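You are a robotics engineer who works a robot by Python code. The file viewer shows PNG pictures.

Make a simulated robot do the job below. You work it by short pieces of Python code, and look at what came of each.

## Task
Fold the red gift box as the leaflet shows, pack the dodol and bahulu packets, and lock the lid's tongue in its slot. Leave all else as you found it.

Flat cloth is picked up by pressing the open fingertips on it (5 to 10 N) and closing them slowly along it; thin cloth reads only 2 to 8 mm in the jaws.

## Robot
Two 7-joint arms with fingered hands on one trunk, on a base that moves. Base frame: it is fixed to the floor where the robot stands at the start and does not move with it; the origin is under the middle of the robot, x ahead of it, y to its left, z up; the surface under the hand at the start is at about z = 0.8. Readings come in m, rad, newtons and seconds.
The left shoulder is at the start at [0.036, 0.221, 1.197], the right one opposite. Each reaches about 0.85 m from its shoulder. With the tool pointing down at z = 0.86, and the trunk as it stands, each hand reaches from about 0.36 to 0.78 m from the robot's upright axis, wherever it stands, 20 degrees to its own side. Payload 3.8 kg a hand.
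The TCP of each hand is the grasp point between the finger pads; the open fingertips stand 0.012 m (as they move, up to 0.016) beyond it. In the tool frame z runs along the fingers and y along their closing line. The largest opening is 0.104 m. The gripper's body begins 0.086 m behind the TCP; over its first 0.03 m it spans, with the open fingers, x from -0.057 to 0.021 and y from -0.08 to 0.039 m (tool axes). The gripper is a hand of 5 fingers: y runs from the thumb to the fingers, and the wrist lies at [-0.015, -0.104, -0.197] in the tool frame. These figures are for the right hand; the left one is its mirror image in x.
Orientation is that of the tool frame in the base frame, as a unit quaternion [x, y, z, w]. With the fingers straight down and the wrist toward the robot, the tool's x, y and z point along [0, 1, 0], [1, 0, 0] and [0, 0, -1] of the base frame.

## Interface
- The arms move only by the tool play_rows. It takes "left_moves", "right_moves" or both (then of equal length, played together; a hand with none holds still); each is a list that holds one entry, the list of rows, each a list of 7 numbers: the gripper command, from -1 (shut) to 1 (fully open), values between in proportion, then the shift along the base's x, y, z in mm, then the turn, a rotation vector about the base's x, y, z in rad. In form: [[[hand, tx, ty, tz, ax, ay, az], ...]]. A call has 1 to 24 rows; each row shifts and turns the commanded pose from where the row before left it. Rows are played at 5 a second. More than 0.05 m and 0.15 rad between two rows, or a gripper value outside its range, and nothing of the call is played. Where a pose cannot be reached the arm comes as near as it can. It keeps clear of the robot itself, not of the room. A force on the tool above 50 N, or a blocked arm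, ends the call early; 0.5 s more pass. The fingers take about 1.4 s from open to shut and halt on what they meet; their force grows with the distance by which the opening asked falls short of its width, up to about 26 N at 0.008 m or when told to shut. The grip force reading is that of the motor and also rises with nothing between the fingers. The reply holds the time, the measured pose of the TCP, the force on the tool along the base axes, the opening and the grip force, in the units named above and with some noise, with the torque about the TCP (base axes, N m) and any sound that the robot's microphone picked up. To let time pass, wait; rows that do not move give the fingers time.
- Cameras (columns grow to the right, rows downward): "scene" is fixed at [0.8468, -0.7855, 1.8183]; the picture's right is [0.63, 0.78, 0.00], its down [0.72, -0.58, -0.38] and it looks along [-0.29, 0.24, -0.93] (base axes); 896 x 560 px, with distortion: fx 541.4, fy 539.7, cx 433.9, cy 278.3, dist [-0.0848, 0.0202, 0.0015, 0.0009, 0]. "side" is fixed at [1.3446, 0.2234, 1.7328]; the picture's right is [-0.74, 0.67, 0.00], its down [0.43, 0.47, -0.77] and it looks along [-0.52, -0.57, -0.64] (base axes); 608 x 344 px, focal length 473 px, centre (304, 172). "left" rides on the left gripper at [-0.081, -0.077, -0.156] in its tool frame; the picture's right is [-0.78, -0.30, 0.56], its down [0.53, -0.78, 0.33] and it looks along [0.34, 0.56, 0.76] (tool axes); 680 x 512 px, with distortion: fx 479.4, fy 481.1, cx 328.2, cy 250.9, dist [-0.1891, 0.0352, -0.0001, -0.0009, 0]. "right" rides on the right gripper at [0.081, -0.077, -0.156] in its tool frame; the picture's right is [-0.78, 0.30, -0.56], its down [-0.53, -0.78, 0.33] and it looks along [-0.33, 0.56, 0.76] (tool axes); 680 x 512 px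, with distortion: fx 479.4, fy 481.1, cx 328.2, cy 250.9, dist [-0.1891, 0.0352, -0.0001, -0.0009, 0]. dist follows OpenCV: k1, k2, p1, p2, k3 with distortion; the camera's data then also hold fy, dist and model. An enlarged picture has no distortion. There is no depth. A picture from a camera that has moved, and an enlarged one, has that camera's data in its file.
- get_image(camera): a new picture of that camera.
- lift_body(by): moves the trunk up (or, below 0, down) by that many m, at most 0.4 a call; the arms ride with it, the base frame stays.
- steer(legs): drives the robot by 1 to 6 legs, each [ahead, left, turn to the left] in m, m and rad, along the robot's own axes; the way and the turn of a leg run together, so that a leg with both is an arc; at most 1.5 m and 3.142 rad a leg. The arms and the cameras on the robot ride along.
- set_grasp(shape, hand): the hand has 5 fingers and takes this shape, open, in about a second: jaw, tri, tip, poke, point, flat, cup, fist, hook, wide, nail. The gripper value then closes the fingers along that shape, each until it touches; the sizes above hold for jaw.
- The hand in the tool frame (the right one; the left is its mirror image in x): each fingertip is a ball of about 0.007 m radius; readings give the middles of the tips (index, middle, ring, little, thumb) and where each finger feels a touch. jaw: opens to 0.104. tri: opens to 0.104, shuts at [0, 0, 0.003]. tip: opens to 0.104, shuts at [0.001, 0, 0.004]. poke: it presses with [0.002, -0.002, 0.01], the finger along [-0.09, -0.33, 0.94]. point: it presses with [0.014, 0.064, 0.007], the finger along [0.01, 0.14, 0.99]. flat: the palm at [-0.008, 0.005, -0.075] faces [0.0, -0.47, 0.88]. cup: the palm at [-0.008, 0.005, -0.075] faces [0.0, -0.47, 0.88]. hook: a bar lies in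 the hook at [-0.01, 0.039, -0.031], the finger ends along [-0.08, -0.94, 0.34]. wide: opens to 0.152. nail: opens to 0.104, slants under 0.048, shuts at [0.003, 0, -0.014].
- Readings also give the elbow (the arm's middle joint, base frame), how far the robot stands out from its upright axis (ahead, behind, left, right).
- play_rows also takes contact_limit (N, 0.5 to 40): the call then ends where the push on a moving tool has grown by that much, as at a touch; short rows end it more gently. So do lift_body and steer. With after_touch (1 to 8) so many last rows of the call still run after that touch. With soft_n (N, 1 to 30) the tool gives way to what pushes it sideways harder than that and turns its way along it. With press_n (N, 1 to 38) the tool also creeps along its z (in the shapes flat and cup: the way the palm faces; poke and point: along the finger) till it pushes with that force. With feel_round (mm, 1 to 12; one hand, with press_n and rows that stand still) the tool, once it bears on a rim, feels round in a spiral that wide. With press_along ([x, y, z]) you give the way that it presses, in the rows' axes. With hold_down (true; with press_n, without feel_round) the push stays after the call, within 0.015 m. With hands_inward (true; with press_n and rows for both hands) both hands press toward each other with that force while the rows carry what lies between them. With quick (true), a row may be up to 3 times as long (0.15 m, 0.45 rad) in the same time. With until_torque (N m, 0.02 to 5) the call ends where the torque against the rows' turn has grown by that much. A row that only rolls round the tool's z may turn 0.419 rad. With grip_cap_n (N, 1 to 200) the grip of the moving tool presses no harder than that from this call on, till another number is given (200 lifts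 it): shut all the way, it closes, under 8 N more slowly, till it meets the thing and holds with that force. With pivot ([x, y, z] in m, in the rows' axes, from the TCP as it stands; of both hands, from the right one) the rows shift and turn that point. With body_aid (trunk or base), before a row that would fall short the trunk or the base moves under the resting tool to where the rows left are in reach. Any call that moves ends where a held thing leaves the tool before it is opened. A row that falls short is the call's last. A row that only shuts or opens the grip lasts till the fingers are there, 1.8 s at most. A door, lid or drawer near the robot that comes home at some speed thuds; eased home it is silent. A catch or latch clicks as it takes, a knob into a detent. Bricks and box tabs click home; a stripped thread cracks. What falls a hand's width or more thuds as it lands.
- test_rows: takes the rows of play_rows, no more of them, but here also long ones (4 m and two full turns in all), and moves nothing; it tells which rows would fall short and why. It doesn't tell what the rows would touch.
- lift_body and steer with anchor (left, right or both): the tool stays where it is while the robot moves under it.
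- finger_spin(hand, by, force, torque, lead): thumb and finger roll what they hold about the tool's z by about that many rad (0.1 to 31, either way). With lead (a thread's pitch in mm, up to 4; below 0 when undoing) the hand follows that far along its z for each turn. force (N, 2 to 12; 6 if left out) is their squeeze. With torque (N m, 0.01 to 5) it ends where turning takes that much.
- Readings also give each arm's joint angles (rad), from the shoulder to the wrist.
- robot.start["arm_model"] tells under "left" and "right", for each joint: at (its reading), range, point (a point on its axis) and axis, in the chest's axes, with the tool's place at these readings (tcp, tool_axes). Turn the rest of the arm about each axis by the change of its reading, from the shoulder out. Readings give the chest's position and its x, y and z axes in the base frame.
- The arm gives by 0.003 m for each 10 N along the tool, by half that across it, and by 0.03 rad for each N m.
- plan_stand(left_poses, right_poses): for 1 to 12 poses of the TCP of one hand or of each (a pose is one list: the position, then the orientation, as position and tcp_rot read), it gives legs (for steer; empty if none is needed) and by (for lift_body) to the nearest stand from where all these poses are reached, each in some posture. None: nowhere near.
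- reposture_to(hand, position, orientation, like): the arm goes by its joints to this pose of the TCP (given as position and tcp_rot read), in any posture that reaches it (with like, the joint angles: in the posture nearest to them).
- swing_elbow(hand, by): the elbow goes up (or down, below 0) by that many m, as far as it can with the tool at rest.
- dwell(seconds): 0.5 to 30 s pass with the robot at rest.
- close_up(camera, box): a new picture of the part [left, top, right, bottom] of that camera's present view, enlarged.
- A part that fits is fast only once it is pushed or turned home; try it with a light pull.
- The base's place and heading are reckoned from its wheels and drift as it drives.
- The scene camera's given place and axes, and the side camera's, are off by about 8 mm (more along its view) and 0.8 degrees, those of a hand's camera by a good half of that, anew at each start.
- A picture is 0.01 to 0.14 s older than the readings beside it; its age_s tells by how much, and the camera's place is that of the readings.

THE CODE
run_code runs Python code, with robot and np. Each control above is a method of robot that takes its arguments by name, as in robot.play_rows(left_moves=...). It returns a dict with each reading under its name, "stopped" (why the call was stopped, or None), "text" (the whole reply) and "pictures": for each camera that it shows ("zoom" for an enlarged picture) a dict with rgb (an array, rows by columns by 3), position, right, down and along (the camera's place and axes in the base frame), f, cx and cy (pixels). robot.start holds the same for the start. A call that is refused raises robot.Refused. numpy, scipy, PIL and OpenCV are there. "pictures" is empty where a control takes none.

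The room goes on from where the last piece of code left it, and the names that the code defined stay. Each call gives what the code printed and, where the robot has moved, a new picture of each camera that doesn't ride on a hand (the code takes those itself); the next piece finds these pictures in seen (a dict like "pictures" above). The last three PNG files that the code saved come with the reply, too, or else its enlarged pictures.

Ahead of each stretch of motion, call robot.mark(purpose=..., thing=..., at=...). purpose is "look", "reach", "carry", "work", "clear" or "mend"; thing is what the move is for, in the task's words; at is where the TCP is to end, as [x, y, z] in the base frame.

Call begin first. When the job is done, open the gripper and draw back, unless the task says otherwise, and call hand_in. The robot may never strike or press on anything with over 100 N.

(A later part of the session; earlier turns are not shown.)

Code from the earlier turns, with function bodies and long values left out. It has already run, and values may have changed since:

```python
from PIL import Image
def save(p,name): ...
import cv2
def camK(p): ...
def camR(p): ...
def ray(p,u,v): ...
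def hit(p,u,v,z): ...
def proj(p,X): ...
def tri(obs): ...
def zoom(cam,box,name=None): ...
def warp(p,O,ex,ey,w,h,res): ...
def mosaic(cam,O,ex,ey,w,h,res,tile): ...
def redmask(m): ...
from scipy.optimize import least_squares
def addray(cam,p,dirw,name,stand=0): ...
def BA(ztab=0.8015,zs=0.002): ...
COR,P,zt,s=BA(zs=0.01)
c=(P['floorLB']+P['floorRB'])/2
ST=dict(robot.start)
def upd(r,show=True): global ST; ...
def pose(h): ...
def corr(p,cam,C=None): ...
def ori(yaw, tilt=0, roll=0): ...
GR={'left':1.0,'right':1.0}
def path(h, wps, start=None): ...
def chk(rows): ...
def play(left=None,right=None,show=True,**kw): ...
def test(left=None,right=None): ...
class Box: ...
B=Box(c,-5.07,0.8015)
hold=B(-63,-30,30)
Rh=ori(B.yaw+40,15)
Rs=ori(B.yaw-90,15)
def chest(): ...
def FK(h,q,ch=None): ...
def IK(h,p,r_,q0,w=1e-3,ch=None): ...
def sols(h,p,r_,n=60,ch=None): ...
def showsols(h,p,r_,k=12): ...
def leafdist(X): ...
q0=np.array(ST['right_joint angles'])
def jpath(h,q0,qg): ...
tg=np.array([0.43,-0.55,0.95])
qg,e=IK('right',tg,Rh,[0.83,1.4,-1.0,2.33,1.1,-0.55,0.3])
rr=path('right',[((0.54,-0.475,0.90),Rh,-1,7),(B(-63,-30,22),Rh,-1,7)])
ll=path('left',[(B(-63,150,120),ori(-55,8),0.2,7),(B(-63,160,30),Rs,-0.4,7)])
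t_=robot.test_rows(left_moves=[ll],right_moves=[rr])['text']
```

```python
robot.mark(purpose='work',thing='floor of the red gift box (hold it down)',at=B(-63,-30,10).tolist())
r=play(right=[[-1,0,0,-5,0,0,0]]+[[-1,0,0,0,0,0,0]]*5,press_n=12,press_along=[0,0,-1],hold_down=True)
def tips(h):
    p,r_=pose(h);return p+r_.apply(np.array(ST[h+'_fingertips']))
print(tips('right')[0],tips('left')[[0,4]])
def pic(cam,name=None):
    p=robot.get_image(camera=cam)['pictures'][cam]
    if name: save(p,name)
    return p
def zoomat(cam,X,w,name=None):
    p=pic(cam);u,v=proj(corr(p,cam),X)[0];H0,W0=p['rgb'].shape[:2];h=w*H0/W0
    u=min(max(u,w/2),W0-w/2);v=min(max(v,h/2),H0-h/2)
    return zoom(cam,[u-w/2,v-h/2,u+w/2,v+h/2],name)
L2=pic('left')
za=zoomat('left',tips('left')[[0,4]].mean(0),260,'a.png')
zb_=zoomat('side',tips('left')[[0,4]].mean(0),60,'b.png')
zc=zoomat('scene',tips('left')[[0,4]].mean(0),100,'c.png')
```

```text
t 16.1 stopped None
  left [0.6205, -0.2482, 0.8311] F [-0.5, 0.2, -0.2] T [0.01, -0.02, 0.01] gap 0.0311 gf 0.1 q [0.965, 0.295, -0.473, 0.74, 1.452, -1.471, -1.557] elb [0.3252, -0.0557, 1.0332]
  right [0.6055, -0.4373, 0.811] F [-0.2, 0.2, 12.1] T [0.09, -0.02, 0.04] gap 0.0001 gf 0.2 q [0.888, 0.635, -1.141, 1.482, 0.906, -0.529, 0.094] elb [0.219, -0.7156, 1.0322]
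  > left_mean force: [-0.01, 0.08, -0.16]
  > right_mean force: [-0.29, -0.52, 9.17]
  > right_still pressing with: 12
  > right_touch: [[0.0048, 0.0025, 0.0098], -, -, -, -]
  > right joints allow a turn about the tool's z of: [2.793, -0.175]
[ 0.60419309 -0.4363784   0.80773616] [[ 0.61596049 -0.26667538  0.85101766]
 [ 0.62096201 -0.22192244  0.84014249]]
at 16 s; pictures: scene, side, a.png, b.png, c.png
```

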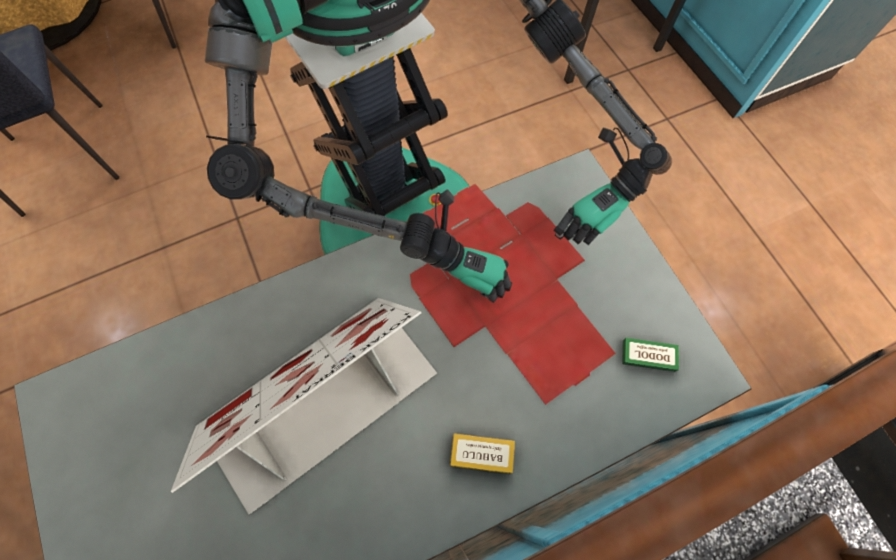

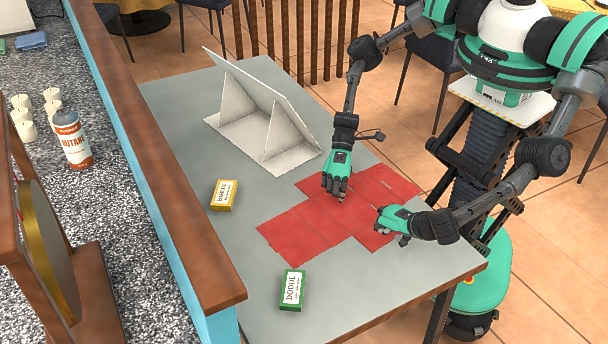

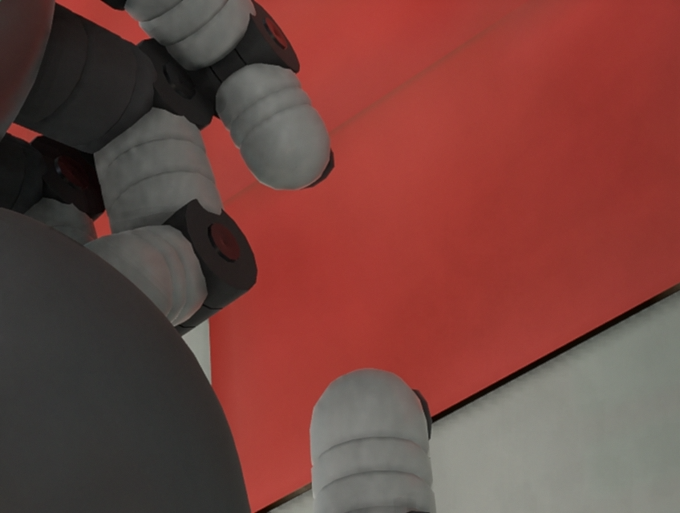

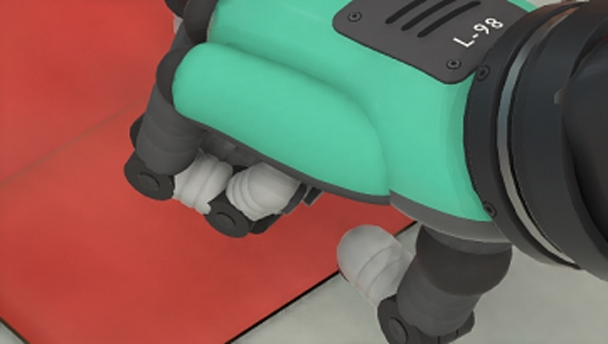

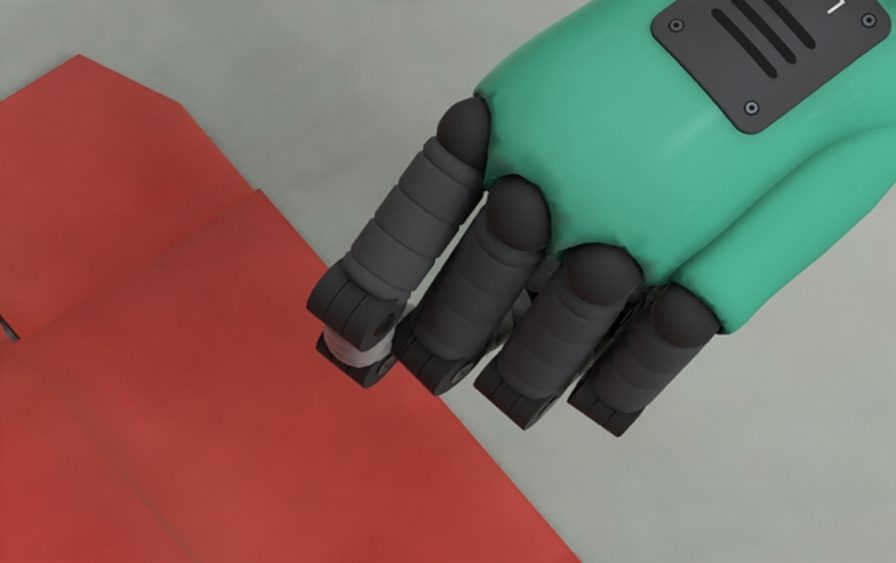

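```python
save(L2,'left.png')
zt_=zoomat('left',tips('left')[4]+np.array([0,0.012,0.003]),200,'a.png')
zb_=zoomat('side',tips('left')[4],50,'b.png')
for z,cam in((zt_,'left'),(zb_,'side'),(za,'left')): print(proj(corr(z,cam),tips('left')[[0,4]]))
```

```text
[[ 239.15728504 -189.10006923]
 [ 335.94977481  157.85070496]]
[[164.50084603  11.87420085]
 [309.69273757 175.06992227]]
[[307.99057211 120.72134805]
 [385.36018581 398.05120533]]
at 16 s; pictures: left.png, a.png, b.png
```

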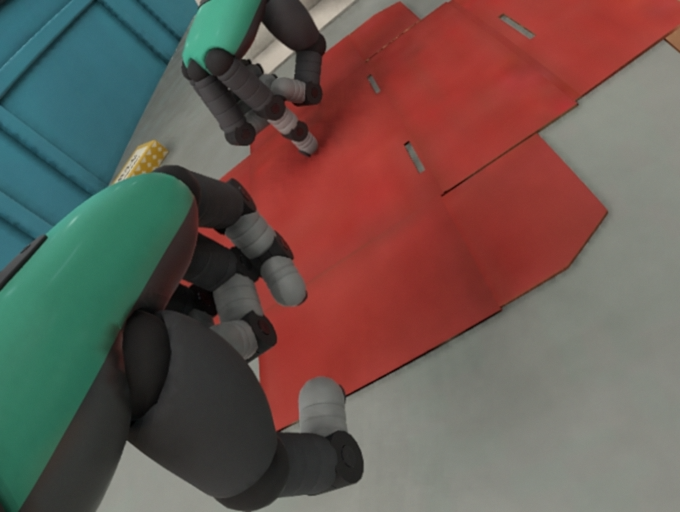

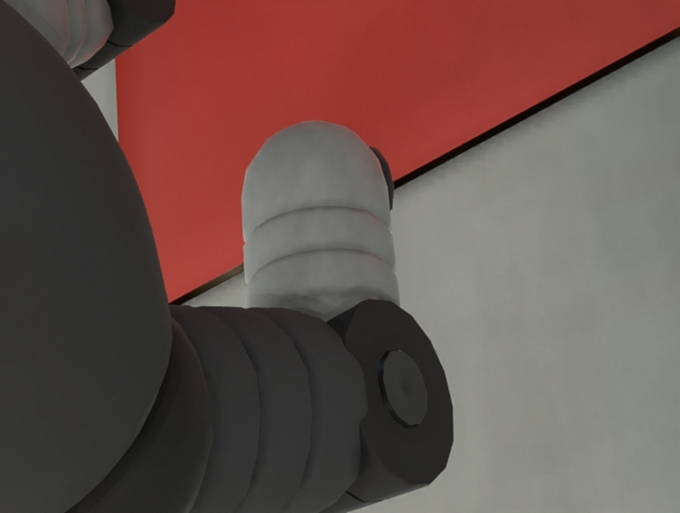

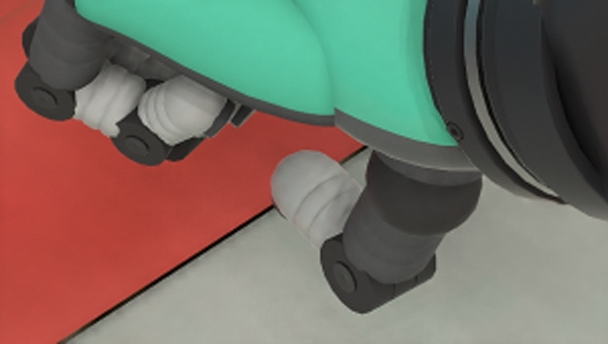

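```python
def intool(h,p,cam,uv,xt):
    q=corr(p,cam);tp,tr=pose(h);o=tr.inv().apply(q['position']-tp);d=tr.inv().apply(ray(q,*uv))
    return (o+d*(xt-o[0])/d[0])*1000
print('left cam: tip',intool('left',zt_,'left',(314,192),-0.002),'IP',[intool('left',zt_,'left',(405,387),x).round(1) for x in(-0.011,-0.013)])
print('side cam: tip',intool('left',zb_,'side',(309,188),-0.002),'IP',[intool('left',zb_,'side',(343,277),x).round(1) for x in(0.007,0.009)])
print('index: tip',intool('left',za,'left',(284,141),-0.002),'DIP',[intool('left',za,'left',(277,33),x).round(1) for x in(-0.009,-0.011)])
print(ST['left_fingertips'])
X,e=tri([(corr(zt_,'left'),314,192),(corr(zb_,'side'),309,188)]);print(X,e,tips('left')[4])
# flap corners from this view
for n,uv in(('sideLF',(501,308)),('earL',(607,211))): print(n,hit(L2,*uv,0.8015),P[n])
```

```text
left cam: tip [ -2.         -27.70138802 -22.34539727] IP [array([-11. , -50.8, -32.1]), array([-13. , -51.5, -35.6])]
side cam: tip [ -2.         -24.2407354  -11.90023739] IP [array([  7. , -43.7, -12.6]), array([  9. , -44.4, -15.5])]
index: tip [ -2.          17.45102576 -21.74521386] DIP [array([ -9. ,  31.7, -26.2]), array([-11. ,  28.8, -29.7])]
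[[-0.0029, 0.0233, -0.0144], [0.0079, -0.0043, -0.0473], [0.0253, -0.0072, -0.0548], [0.0368, -0.008, -0.0607], [-0.0018, -0.023, -0.0155]]
[ 0.62435403 -0.21941443  0.840698  ] [np.float64(6.698709110202931e-05), np.float64(6.698709110213534e-05)] [ 0.62096201 -0.22192244  0.84014249]
sideLF [ 0.55974411 -0.23668159  0.8015    ] [ 0.56048937 -0.23731737  0.80308019]
earL [ 0.50440154 -0.24436526  0.8015    ] [ 0.50493715 -0.24571686  0.80311079]
at 16 s; pictures: none, as the robot has not moved
```

```python
Rs=ori(B.yaw-90,7)
th=np.array([-0.002,-0.035,-0.011])
tgt=B(-63,183,19)-Rs.apply(th)
robot.mark(purpose='reach',thing='left side flap of the red gift box',at=tgt.tolist())
ll=path('left',[(tgt,Rs,0.08,5)]);r=play(ll)
print(ST['left_fingertips'],B.inv(tips('left')[4]),B.inv(tips('left')[0]))
L3=pic('left','left.png')
zt_=zoomat('left',tips('left')[4]+np.array([0,0.008,0.003]),200,'a.png')
zb_=zoomat('side',tips('left')[4],50,'b.png')
for z,cam in((zt_,'left'),(zb_,'side')): print(proj(corr(z,cam),tips('left')[[0,4]]))
```

```text
t 18.1 stopped None
  left [0.6226, -0.262, 0.8135] F [0.9, 0.7, -0.6] T [0.03, -0.01, -0.02] gap 0.0554 gf 0.1 q [0.991, 0.253, -0.553, 0.731, 1.347, -1.419, -1.496] elb [0.3293, -0.072, 1.0385]
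  right [0.605, -0.4375, 0.8115] F [-2.3, -1.4, 12.8] T [0.04, -0.03, 0.02] gap 0.0001 gf 0.1 q [0.888, 0.637, -1.141, 1.485, 0.908, -0.529, 0.094] elb [0.2201, -0.7177, 1.032]
  > right_still pressing with: 12
  > right_touch: [[0.0055, 0.0036, 0.0116], -, -, -, -]
  > left joints allow a turn about the tool's z of: [0.175, -3.316]
[[-0.0005, 0.035, -0.0085], [0.0079, -0.0043, -0.0473], [0.0253, -0.0072, -0.0548], [0.0368, -0.008, -0.0607], [-0.0001, -0.0355, -0.0094]] [-60.727287   183.98716974  16.7858632 ] [-60.83219007 113.94912654  24.90260513]
[[ 172.19552121 -290.43250704]
 [ 328.30144389  209.76726704]]
[[ 75.96272567 -45.05360778]
 [305.0350319  174.02148111]]
at 18 s; pictures: scene, side, left.png, a.png, b.png
```

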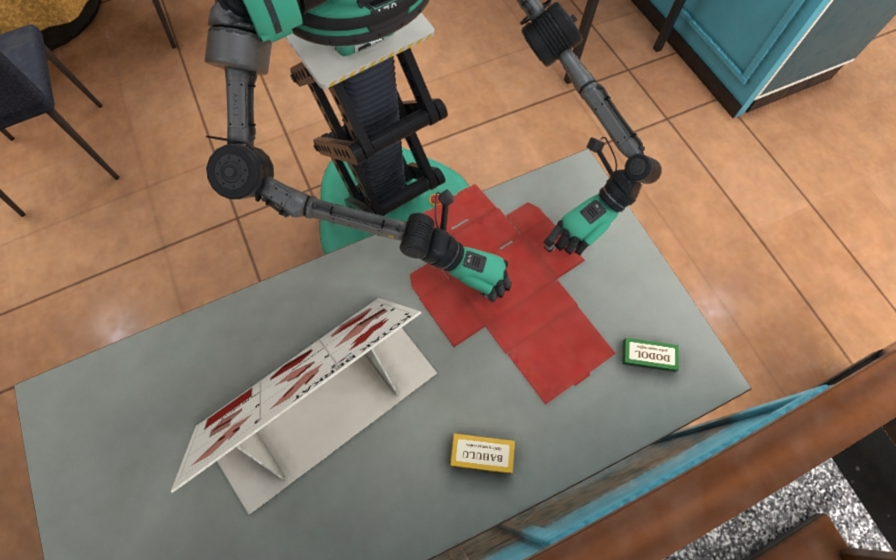

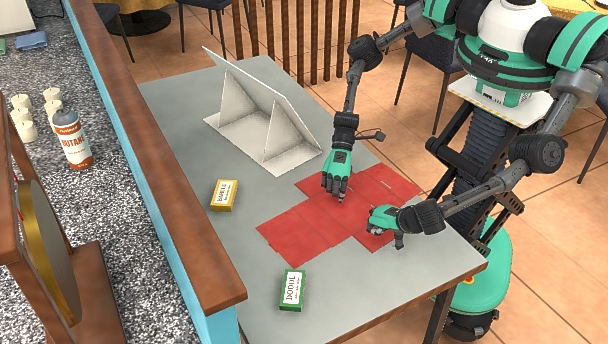

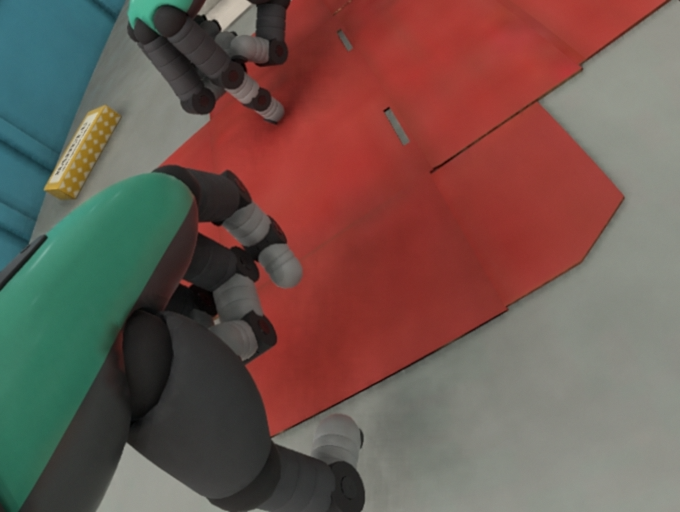

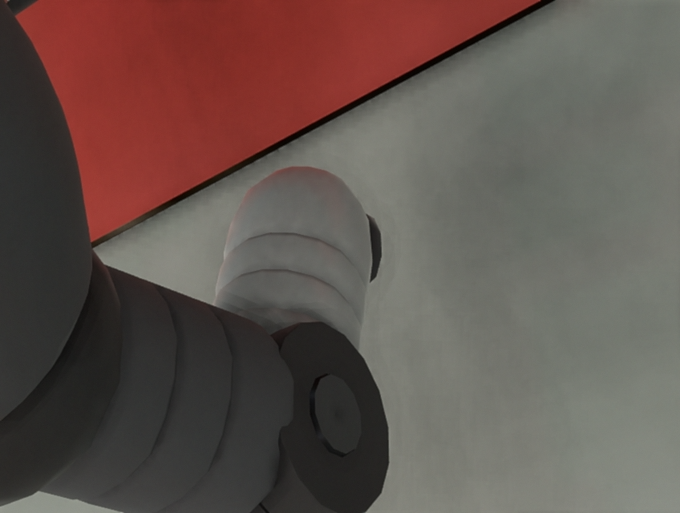

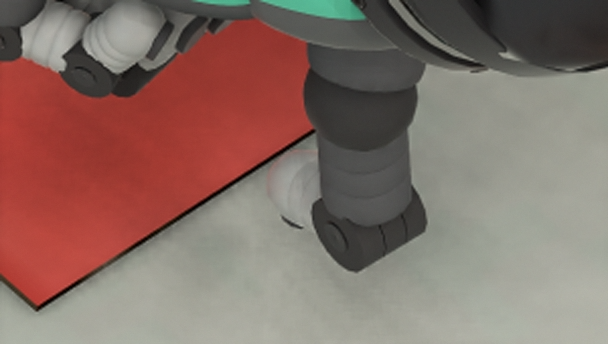

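```python
print('left cam: tip',intool('left',zt_,'left',(298,237),-0.001),'IP',intool('left',zt_,'left',(338,414),-0.008))
print('side cam: tip',intool('left',zb_,'side',(304,184),-0.001),'IP',intool('left',zb_,'side',(334,236),0.012))
def rowsB(g,steps,rot=(0,0,0)):
    eu,ev=B.ax();return [[g]+[float(a) for a in (s[0]*eu+s[1]*ev+np.array([0,0,s[2]]))]+list(rot) for s in steps]
robot.mark(purpose='work',thing='left side flap of the red gift box',at=B(-63,140,5).tolist())
r=play(rowsB(0.08,[(0,0,-4),(0,0,-2),(0,0,0),(0,0,0),(0,0,0)]),press_n=3,press_along=[0,0,-1])
print(B.inv(tips('left')[4]),B.inv(tips('left')[0]))
```

```text
left cam: tip [ -1.         -39.21151717 -19.03547809] IP [ -8.         -58.22980483 -33.4053923 ]
side cam: tip [ -1.         -35.55047502  -5.26466152] IP [ 12.         -53.46990596 -17.83876012]
t 19.6 stopped None
  left [0.622, -0.2631, 0.803] F [-0.9, 0.0, 3.2] T [0.12, -0.02, 0.02] gap 0.0554 gf 0.0 q [0.997, 0.237, -0.553, 0.688, 1.342, -1.401, -1.525] elb [0.3289, -0.0785, 1.0417]
  right [0.6035, -0.4373, 0.8119] F [-2.1, -1.1, 12.3] T [0.11, -0.03, 0.04] gap 0.0001 gf 0.0 q [0.888, 0.637, -1.141, 1.484, 0.908, -0.529, 0.094] elb [0.2201, -0.7177, 1.032]
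  > left_mean force: [-0.25, 0.38, 1.95]
  > left_touch: [-, -, -, -, [0.0041, -0.0333, -0.0008]]
  > right_mean force: [-2.35, -1.32, 12.38]
  > right_still pressing with: 12
  > right_touch: [[0.0045, 0.0038, 0.0106], -, -, -, -]
  > left joints allow a turn about the tool's z of: [0.175, -3.316]
[-61.16891469 182.81902538   6.43420686] [-61.42057037 112.74872122  14.26422247]
at 20 s; pictures: scene, side
```

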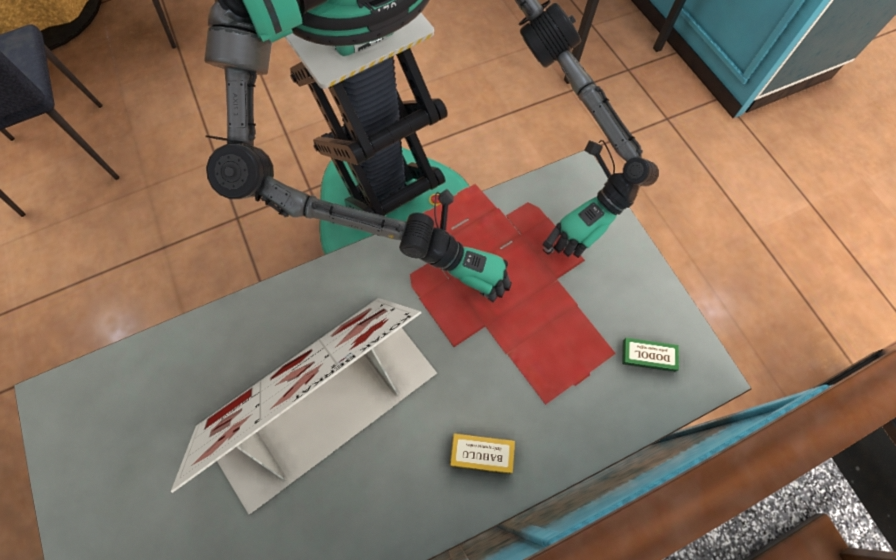

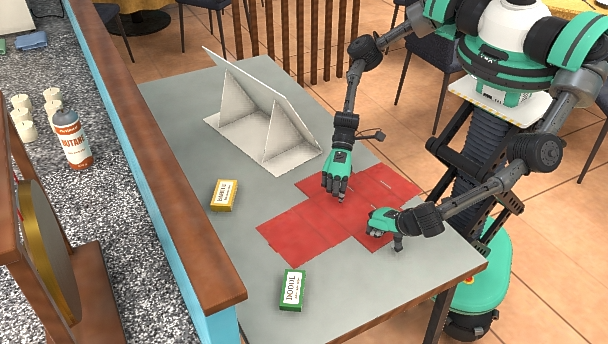

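```python
r=play(rowsB(0.08,[(0,-3,0)]*7),press_n=3,press_along=[0,0,-1],contact_limit=7)
print(B.inv(tips('left')[4]),B.inv(tips('left')[0]))
L4=pic('left','left.png')
zt_=zoomat('left',tips('left')[4]+np.array([0,0.0,0.003]),200,'a.png')
zb_=zoomat('side',tips('left')[4],60,'b.png')
```

```text
t 21.5 stopped None
  left [0.6218, -0.2805, 0.8052] F [0.8, 2.6, 4.2] T [0.19, -0.01, 0.01] gap 0.0559 gf 0.0 q [0.997, 0.209, -0.562, 0.698, 1.325, -1.384, -1.494] elb [0.331, -0.0831, 1.0391]
  right [0.6066, -0.4363, 0.811] F [3.1, 0.1, 11.6] T [0.06, -0.04, -0.01] gap 0.0001 gf 0.0 q [0.89, 0.634, -1.14, 1.48, 0.906, -0.527, 0.094] elb [0.2146, -0.7167, 1.0317]
  > left_touch: [-, -, -, -, [0.0048, -0.0353, 0.0004]]
  > right_still pressing with: 12
  > right_touch: [[0.0058, -0.0032, 0.0089], -, -, -, -]
  > left joints allow a turn about the tool's z of: [0.175, -3.316]
[-59.70839295 167.81957812   7.41013102] [-60.01222906  95.37300134  16.39741069]
at 22 s; pictures: scene, side, left.png, a.png, b.png
```

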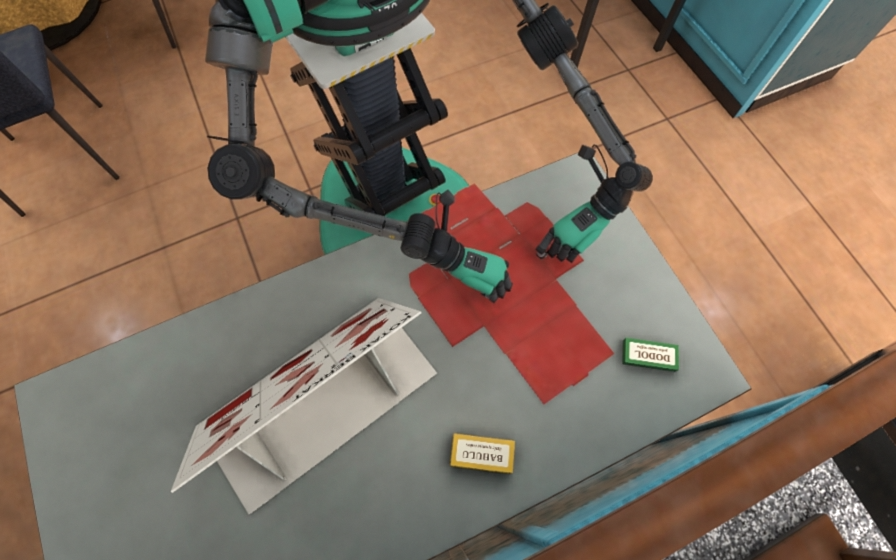

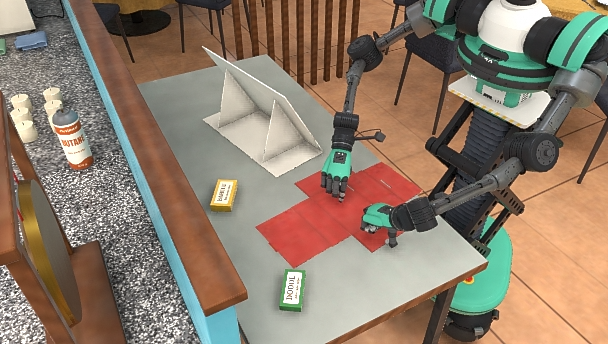

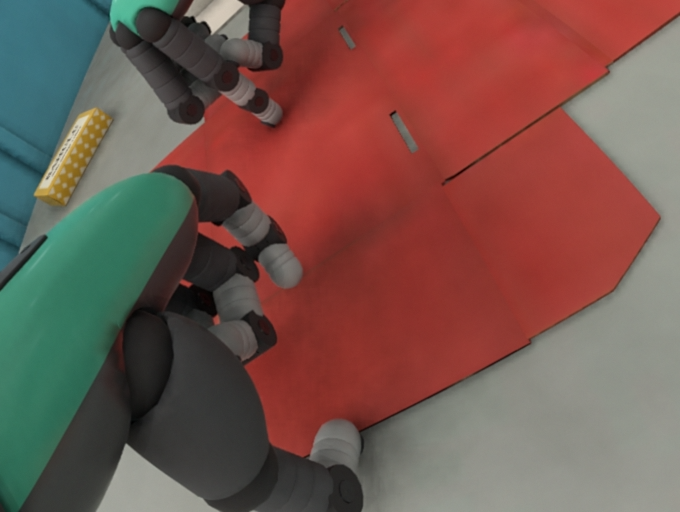

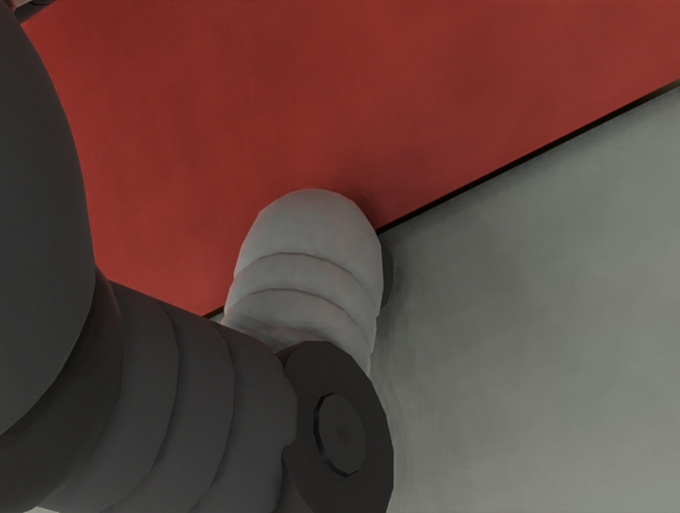

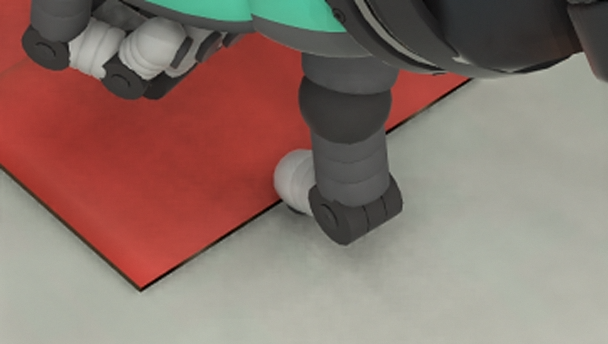

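```python
def model(par):
    # par: dict x,y,yaw, angles sL,sR,eL,eR,f,i,b,l (deg); returns named points (inner faces) and edges
    bx=Box((par['x'],par['y']),par['yaw'],par.get('z',0.8030)); g=lambda k:np.radians(par.get(k,0))
    N={};E=[]
    def poly(ns): E.extend(zip(ns,ns[1:]+ns[:1]))
    for s,S in((1,'L'),(-1,'R')):
        N['floor'+S+'B']=(0,s*91.2,0);N['floor'+S+'F']=(-126.3,s*91.2,0)
        a=g('s'+S);e=g('e'+S);d=np.array([0,s*np.cos(a),np.sin(a)]);n=np.array([0,-s*np.sin(a),np.cos(a)]);o=np.array([0,s*91.5,0.])
        U=np.array([1.,0,0]);w=-U*np.cos(e)+n*np.sin(e)
        N['side'+S+'B']=o+75.4*d-1.5*U;N['side'+S+'F']=o+75.4*d-124.5*U;N['side'+S+'B0']=o-1.5*U;N['side'+S+'F0']=o-124.5*U
        f0=o-124.5*U
        N['ear'+S+'0']=f0+1.5*d;N['ear'+S+'1']=f0+1.5*d+54.5*w;N['ear'+S]=f0+62.1*d+54.5*w;N['ear'+S+'2']=f0+74.2*d+30*w;N['ear'+S+'3']=f0+74.2*d
        poly(['side'+S+k for k in('B0','B','F','F0')]);poly(['ear'+S+k for k in('0','1','','2','3')])
        f=g('f');i=g('i');df=np.array([-np.cos(f),0,np.sin(f)]);dm=np.array([-np.cos(f+i/2),0,np.sin(f+i/2)]);di=np.array([-np.cos(f+i),0,np.sin(f+i)])
        V=np.array([0,s,0.]);t=np.array([-126.3,0,0])+76.7*df
        N['front'+S]=t+91.8*V;N['spine'+S]=t+3.5*dm+88.3*V;N['inner'+S]=t+3.5*dm+75.4*di+85.8*V
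        N['tabo'+S]=t+3.5*dm+77.4*di+65*V;N['tabi'+S]=t+3.5*dm+77.4*di+39*V;E.append(('tabo'+S,'tabi'+S))
        N['slotA'+S]=t+3.5*dm+7.5*di+22.5*V;N['slotB'+S]=t+3.5*dm+11.5*di+22.5*V
        b=g('b');l=g('l');db=np.array([np.cos(b),0,np.sin(b)]);dl=np.array([np.cos(b+l),0,np.sin(b+l)])
        N['back'+S]=66.5*db+90.9*V;N['lid0'+S]=66.5*db+88.6*V;N['lid'+S]=66.5*db+120.1*dl+87.7*V;N['tongue'+S]=66.5*db+124.1*dl+18*V
    poly(['floorLB','floorRB','floorRF','floorLF']);poly(['floorLF','frontL','frontR','floorRF']);poly(['spineL','innerL','innerR','spineR'])
    poly(['floorLB','backL','backR','floorRB']);poly(['lid0L','lidL','lidR','lid0R']);E.append(('tongueL','tongueR'));poly(['slotAL','slotBL','slotBR','slotAR'])
    return {k:bx(*v) for k,v in N.items()},E
PAR=dict(x=c[0],y=c[1],yaw=-5.07)
def overlay(z,cam,par,name,scale=1):
    N,E=model(par);q=corr(z,cam);im=np.ascontiguousarray(z['rgb']).astype(np.uint8).copy()
    if scale!=1: im=cv2.resize(im,None,fx=scale,fy=scale,interpolation=cv2.INTER_CUBIC)
    for a,b in E:
        X=N[a]+np.linspace(0,1,8)[:,None]*(N[b]-N[a])
        if (((X-q['position'])@q['along'])<0.02).any(): continue
        uv=(proj(q,X)+0.5)*scale-0.5
        if np.abs(uv).max()<5000: cv2.polylines(im,[(uv*16).astype(np.int32)],False,(0,255,255),1,cv2.LINE_AA,4)
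    Image.fromarray(im).save(name)
def fit(par,keys,obs):
    def f(x):
        p=dict(par);p.update(zip(keys,x));N,_=model(p);out=[]
        for z,cam,n,u,v in obs:
            q=corr(z,cam);out+=list(1000*np.cross(ray(q,u,v),N[n]-q['position']))
        return np.array(out)
    s=least_squares(f,[par.get(k,0) for k in keys],x_scale=[0.001 if k in 'xyz' else 1 for k in keys])
    p=dict(par);p.update(zip(keys,map(float,s.x)));print({k:round(v,4 if k in 'xyz' else 1) for k,v in p.items()},'res',np.linalg.norm(s.fun.reshape(-1,3),axis=1).round(1));return p
zs=zoom('scene',[395,170,635,410]);overlay(zs,'scene',PAR,'a.png',1.5)
zd=zoom('side',[240,150,440,280]);overlay(zd,'side',PAR,'b.png',2)
```

```text
at 22 s; pictures: a.png, b.png
```

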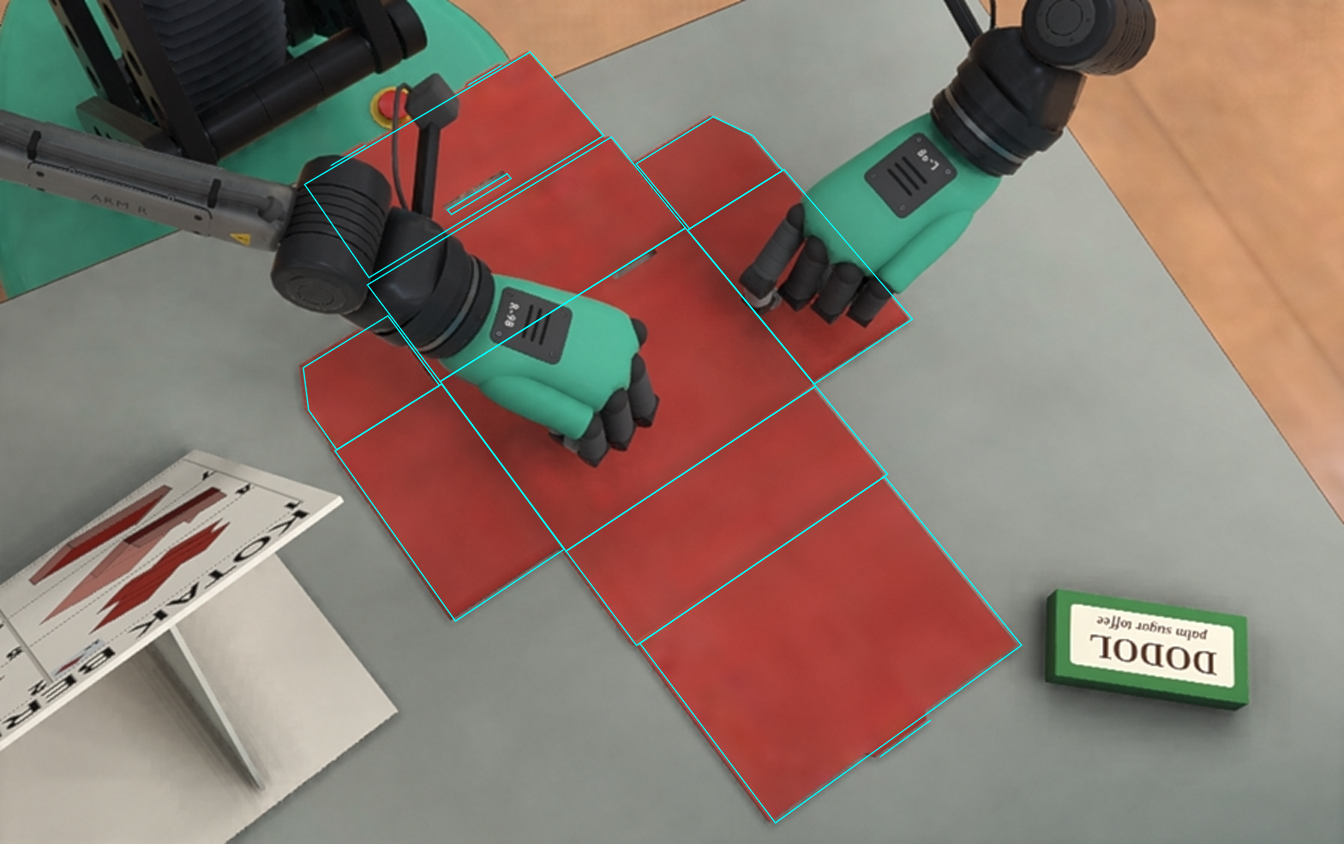

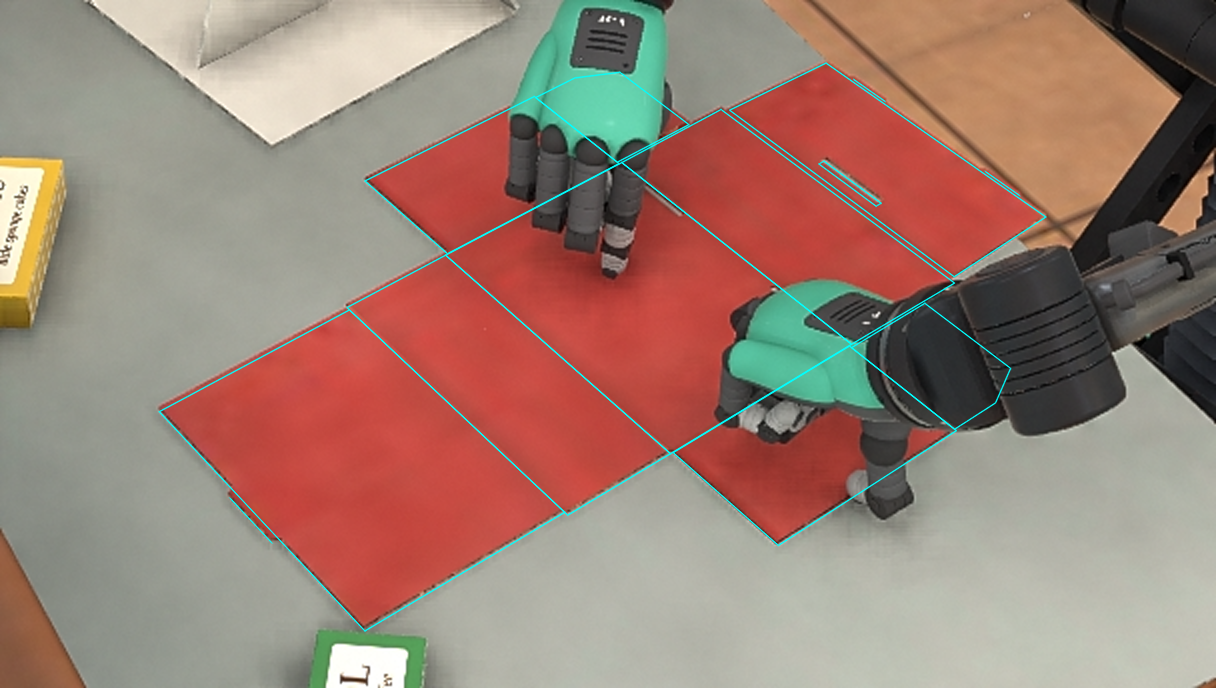

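```python
r=play(rowsB(0.08,[(0,-1.5,1),(0,-1,2),(0,-0.5,2),(0,-0.5,3),(0,-0.5,3),(0,-0.7,3)]))
print(B.inv(tips('left')[4]),B.inv(tips('left')[0]))
L5=pic('left','left.png')
zt_=zoomat('left',tips('left')[4]+np.array([0,0.0,0.003]),200,'a.png')
zb_=zoomat('side',tips('left')[4],60,'b.png')
```

```text
t 23.2 stopped None
  left [0.6213, -0.2854, 0.8162] F [0.2, 6.9, 0.3] T [0.05, -0.03, 0.06] gap 0.0558 gf 0.0 q [0.993, 0.218, -0.56, 0.745, 1.323, -1.4, -1.454] elb [0.3303, -0.081, 1.0411]
  right [0.6057, -0.4371, 0.8116] F [3.3, -2.3, 12.1] T [0.04, 0.07, 0.04] gap 0.0001 gf 0.0 q [0.89, 0.635, -1.14, 1.48, 0.906, -0.532, 0.094] elb [0.2146, -0.7167, 1.0317]
  > left_touch: [-, -, -, -, [0.0029, -0.0332, 0.0004]]
  > right_still pressing with: 12
  > right_touch: [[0.0069, -0.0064, 0.0079], -, -, -, -]
  > left joints allow a turn about the tool's z of: [0.175, -3.316]
[-60.76792393 160.90018352  19.28414254] [-60.07835756  90.47337762  27.46457707]
at 23 s; pictures: scene, side, left.png, a.png, b.png
```

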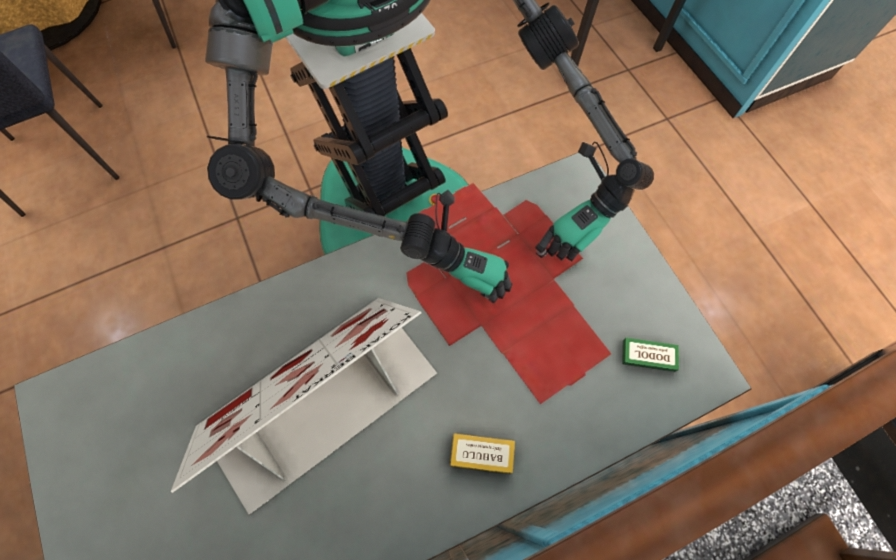

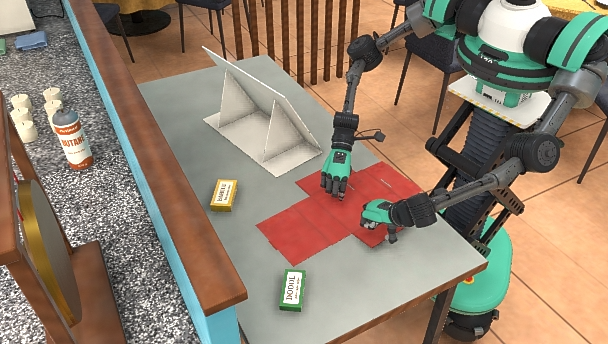

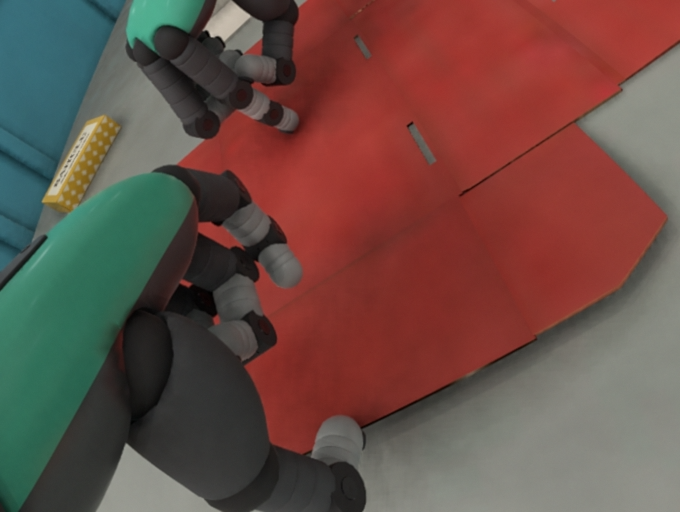

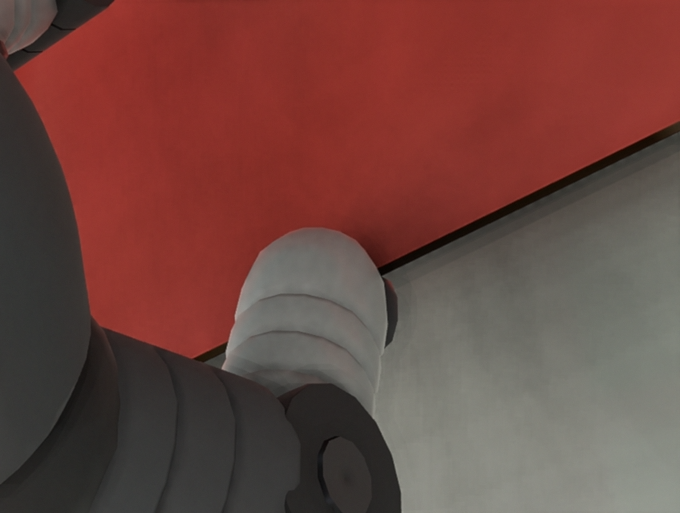

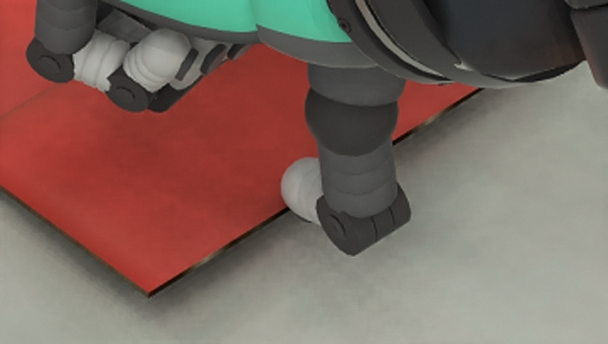

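```python
from scipy.ndimage import map_coordinates,gaussian_filter
def autofit(par,keys,views,edges,rad=(14,7,4),thr=30,quiet=False):
    par=dict(par);RM=[]
    for z,cam in views:
        a=z['rgb'].astype(float);red=(a[...,0]-a[...,1])/(a[...,0]+a[...,1]+20)*200
        RM.append((gaussian_filter(np.clip(red,0,75),0.7),corr(z,cam)))
    for rd in rad:
        N,_=model(par);M=[]
        for red,q in RM:
            for a,b in edges:
                for t in np.linspace(0.08,0.92,12):
                    X=N[a]+t*(N[b]-N[a]);
                    if (X-q['position'])@q['along']<0.03: continue
                    p0,p1=proj(q,[X,X+(N[b]-N[a])*0.01]);d=p1-p0;n=np.array([-d[1],d[0]])/np.linalg.norm(d)
                    if not(5<p0[0]<red.shape[1]-5 and 5<p0[1]<red.shape[0]-5): continue
                    s=np.arange(-rd,rd+.01,0.25);pp=p0+s[:,None]*n
                    g=np.abs(map_coordinates(red,(pp+1.5*n).T[::-1],order=1)-map_coordinates(red,(pp-1.5*n).T[::-1],order=1))
                    k=g.argmax()
                    if g[k]>thr and 0<k<len(s)-1: M.append((q,a,b,t,pp[k],n,np.linalg.norm(X-q['position'])/q['f']*1000))
        def f(x):
            p=dict(par);p.update(zip(keys,x));N,_=model(p)
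            return np.array([(proj(q,N[a]+t*(N[b]-N[a]))[0]-m)@n*sc for q,a,b,t,m,n,sc in M])
        s=least_squares(f,[par.get(k,0) for k in keys],x_scale=[0.001 if k in 'xyz' else 1 for k in keys],loss='cauchy',f_scale=0.6)
        par.update(zip(keys,map(float,s.x)))
    if not quiet: print({k:round(float(v),4 if k in 'xyz' else 1) for k,v in par.items()},'n',len(M),'med',np.median(np.abs(s.fun)).round(2))
    return par
EB=[('lid0L','lidL'),('lidL','lidR'),('lid0R','lidR'),('floorLB','backL'),('floorRB','backR')]
ESR=[('sideRB0','sideRB'),('sideRB','sideRF')];ESL=[('sideLB0','sideLB'),('sideLB','sideLF')]
EEL=[('earL1','earL'),('earL','earL2'),('earL2','earL3')];EER=[('earR1','earR'),('earR','earR2'),('earR2','earR3')]
EF=[('spineL','innerL'),('innerL','innerR'),('spineR','innerR')]
def views():
    global zs,zd
    zs=zoom('scene',[395,170,635,410]);zd=zoom('side',[240,140,440,280]);return [(zs,'scene'),(zd,'side')]
def show(par=None):
    overlay(zs,'scene',par or PAR,'a.png',1.5);overlay(zd,'side',par or PAR,'b.png',2)
def setB():
    global B;B=Box((PAR['x'],PAR['y']),PAR['yaw'],0.8015)
V=views();PAR=autofit(PAR,['x','y','yaw'],V,EB+ESR+EF,rad=(22,10,4));PAR['sL']=9
PAR=autofit(PAR,['sL','eL'],V,ESL+EEL);show();setB()
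print(B.inv(tips('left')[4]),B.inv(tips('right')[0]),ST['right_fingertips'][0])
```

```text
{'x': 0.6644, 'y': -0.4195, 'yaw': -5.6} n 217 med 0.3
{'x': 0.6644, 'y': -0.4195, 'yaw': -5.6, 'sL': 7.5, 'eL': 2.6} n 71 med 0.24
[-57.53811544 165.90258835  19.28414254] [-65.15877594 -24.9016763    8.47927535] [0.0043, -0.0076, -0.0004]
at 23 s; pictures: a.png, b.png
```

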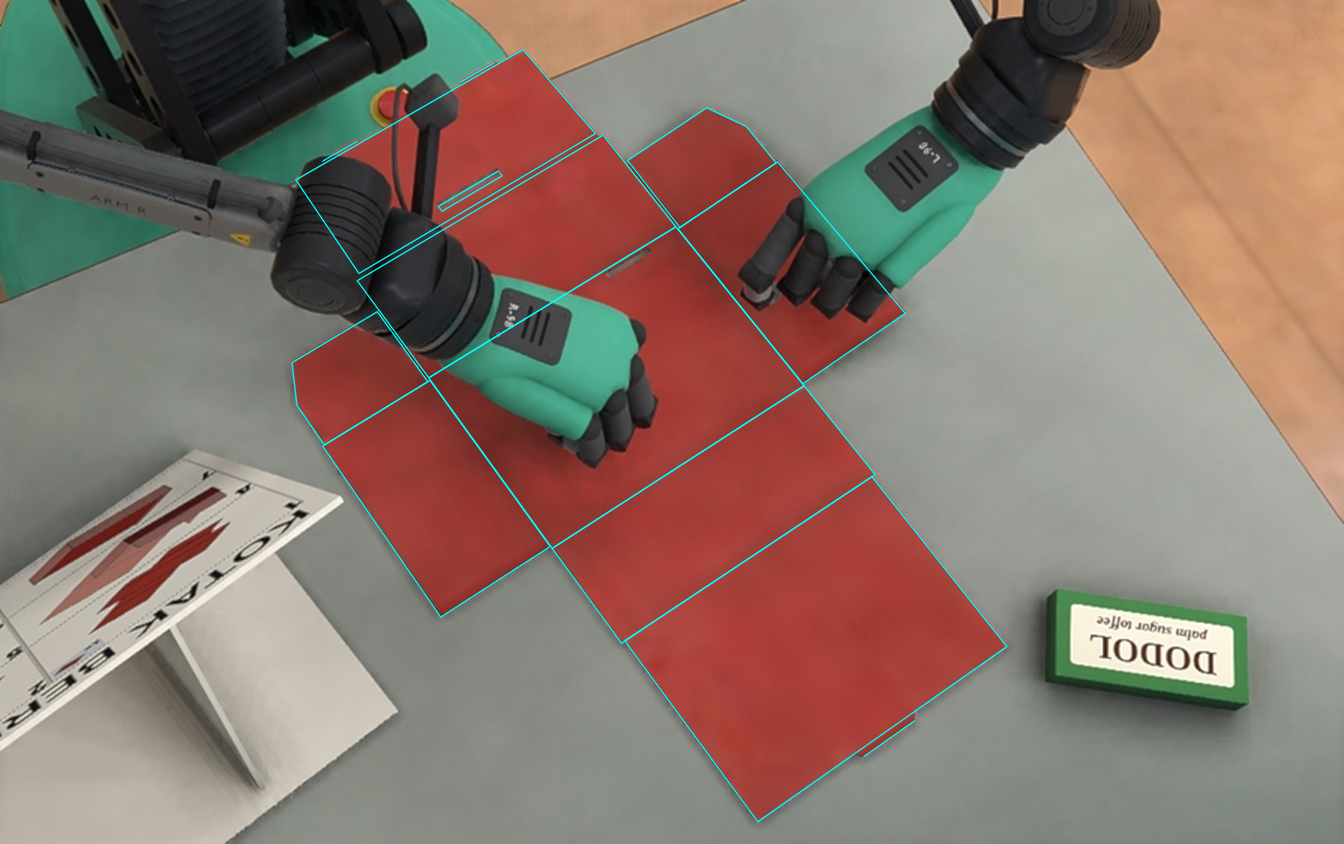

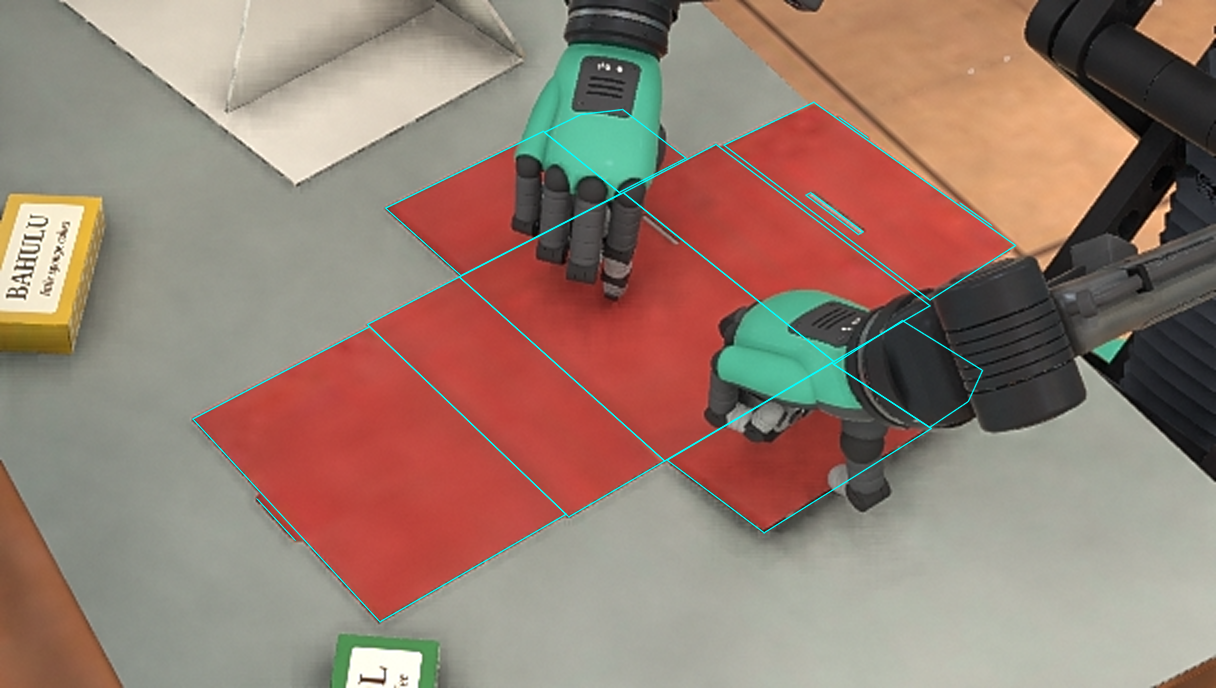

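```python
ph=np.radians(np.linspace(7.5,50,9));rad=75.4-np.linspace(4.5,3,9)
pts=np.stack([0*ph,rad*np.cos(ph),rad*np.sin(ph)],1)
r=play(rowsB(0.08,np.diff(pts,axis=0)))
print(B.inv(tips('left')[4]),B.inv(tips('left')[0]))
V=views();PAR=autofit(PAR,['x','y','yaw'],V,EB+ESR+EF);PAR['sL']=48
PAR=autofit(PAR,['sL','eL'],V,ESL+EEL);show();setB()
L5=pic('left','left.png')
```

```text
t 25.3 stopped None
  left [0.6184, -0.3117, 0.865] F [1.1, 0.8, -0.4] T [-0.01, 0.02, 0.02] gap 0.0554 gf 0.1 q [1.007, 0.218, -0.562, 0.89, 1.307, -1.447, -1.306] elb [0.3319, -0.081, 1.0406]
  right [0.6056, -0.4386, 0.8111] F [2.3, -2.5, 12.0] T [0.01, 0.07, 0.01] gap 0.0001 gf 0.1 q [0.89, 0.635, -1.141, 1.48, 0.906, -0.532, 0.094] elb [0.2146, -0.7167, 1.0317]
  > right_still pressing with: 12
  > right_touch: [[0.0065, -0.0066, 0.0071], -, -, -, -]
  > left joints allow a turn about the tool's z of: [0.349, -3.316]
[-56.47217024 139.91035323  67.62220649] [-56.54694491  69.03145535  76.27184491]
{'x': 0.6635, 'y': -0.4207, 'yaw': -6.1, 'sL': 7.5, 'eL': 2.6} n 200 med 0.31
{'x': 0.6635, 'y': -0.4207, 'yaw': -6.1, 'sL': 50.0, 'eL': -9.7} n 25 med 1.2
at 25 s; pictures: scene, side, a.png, b.png, left.png
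```

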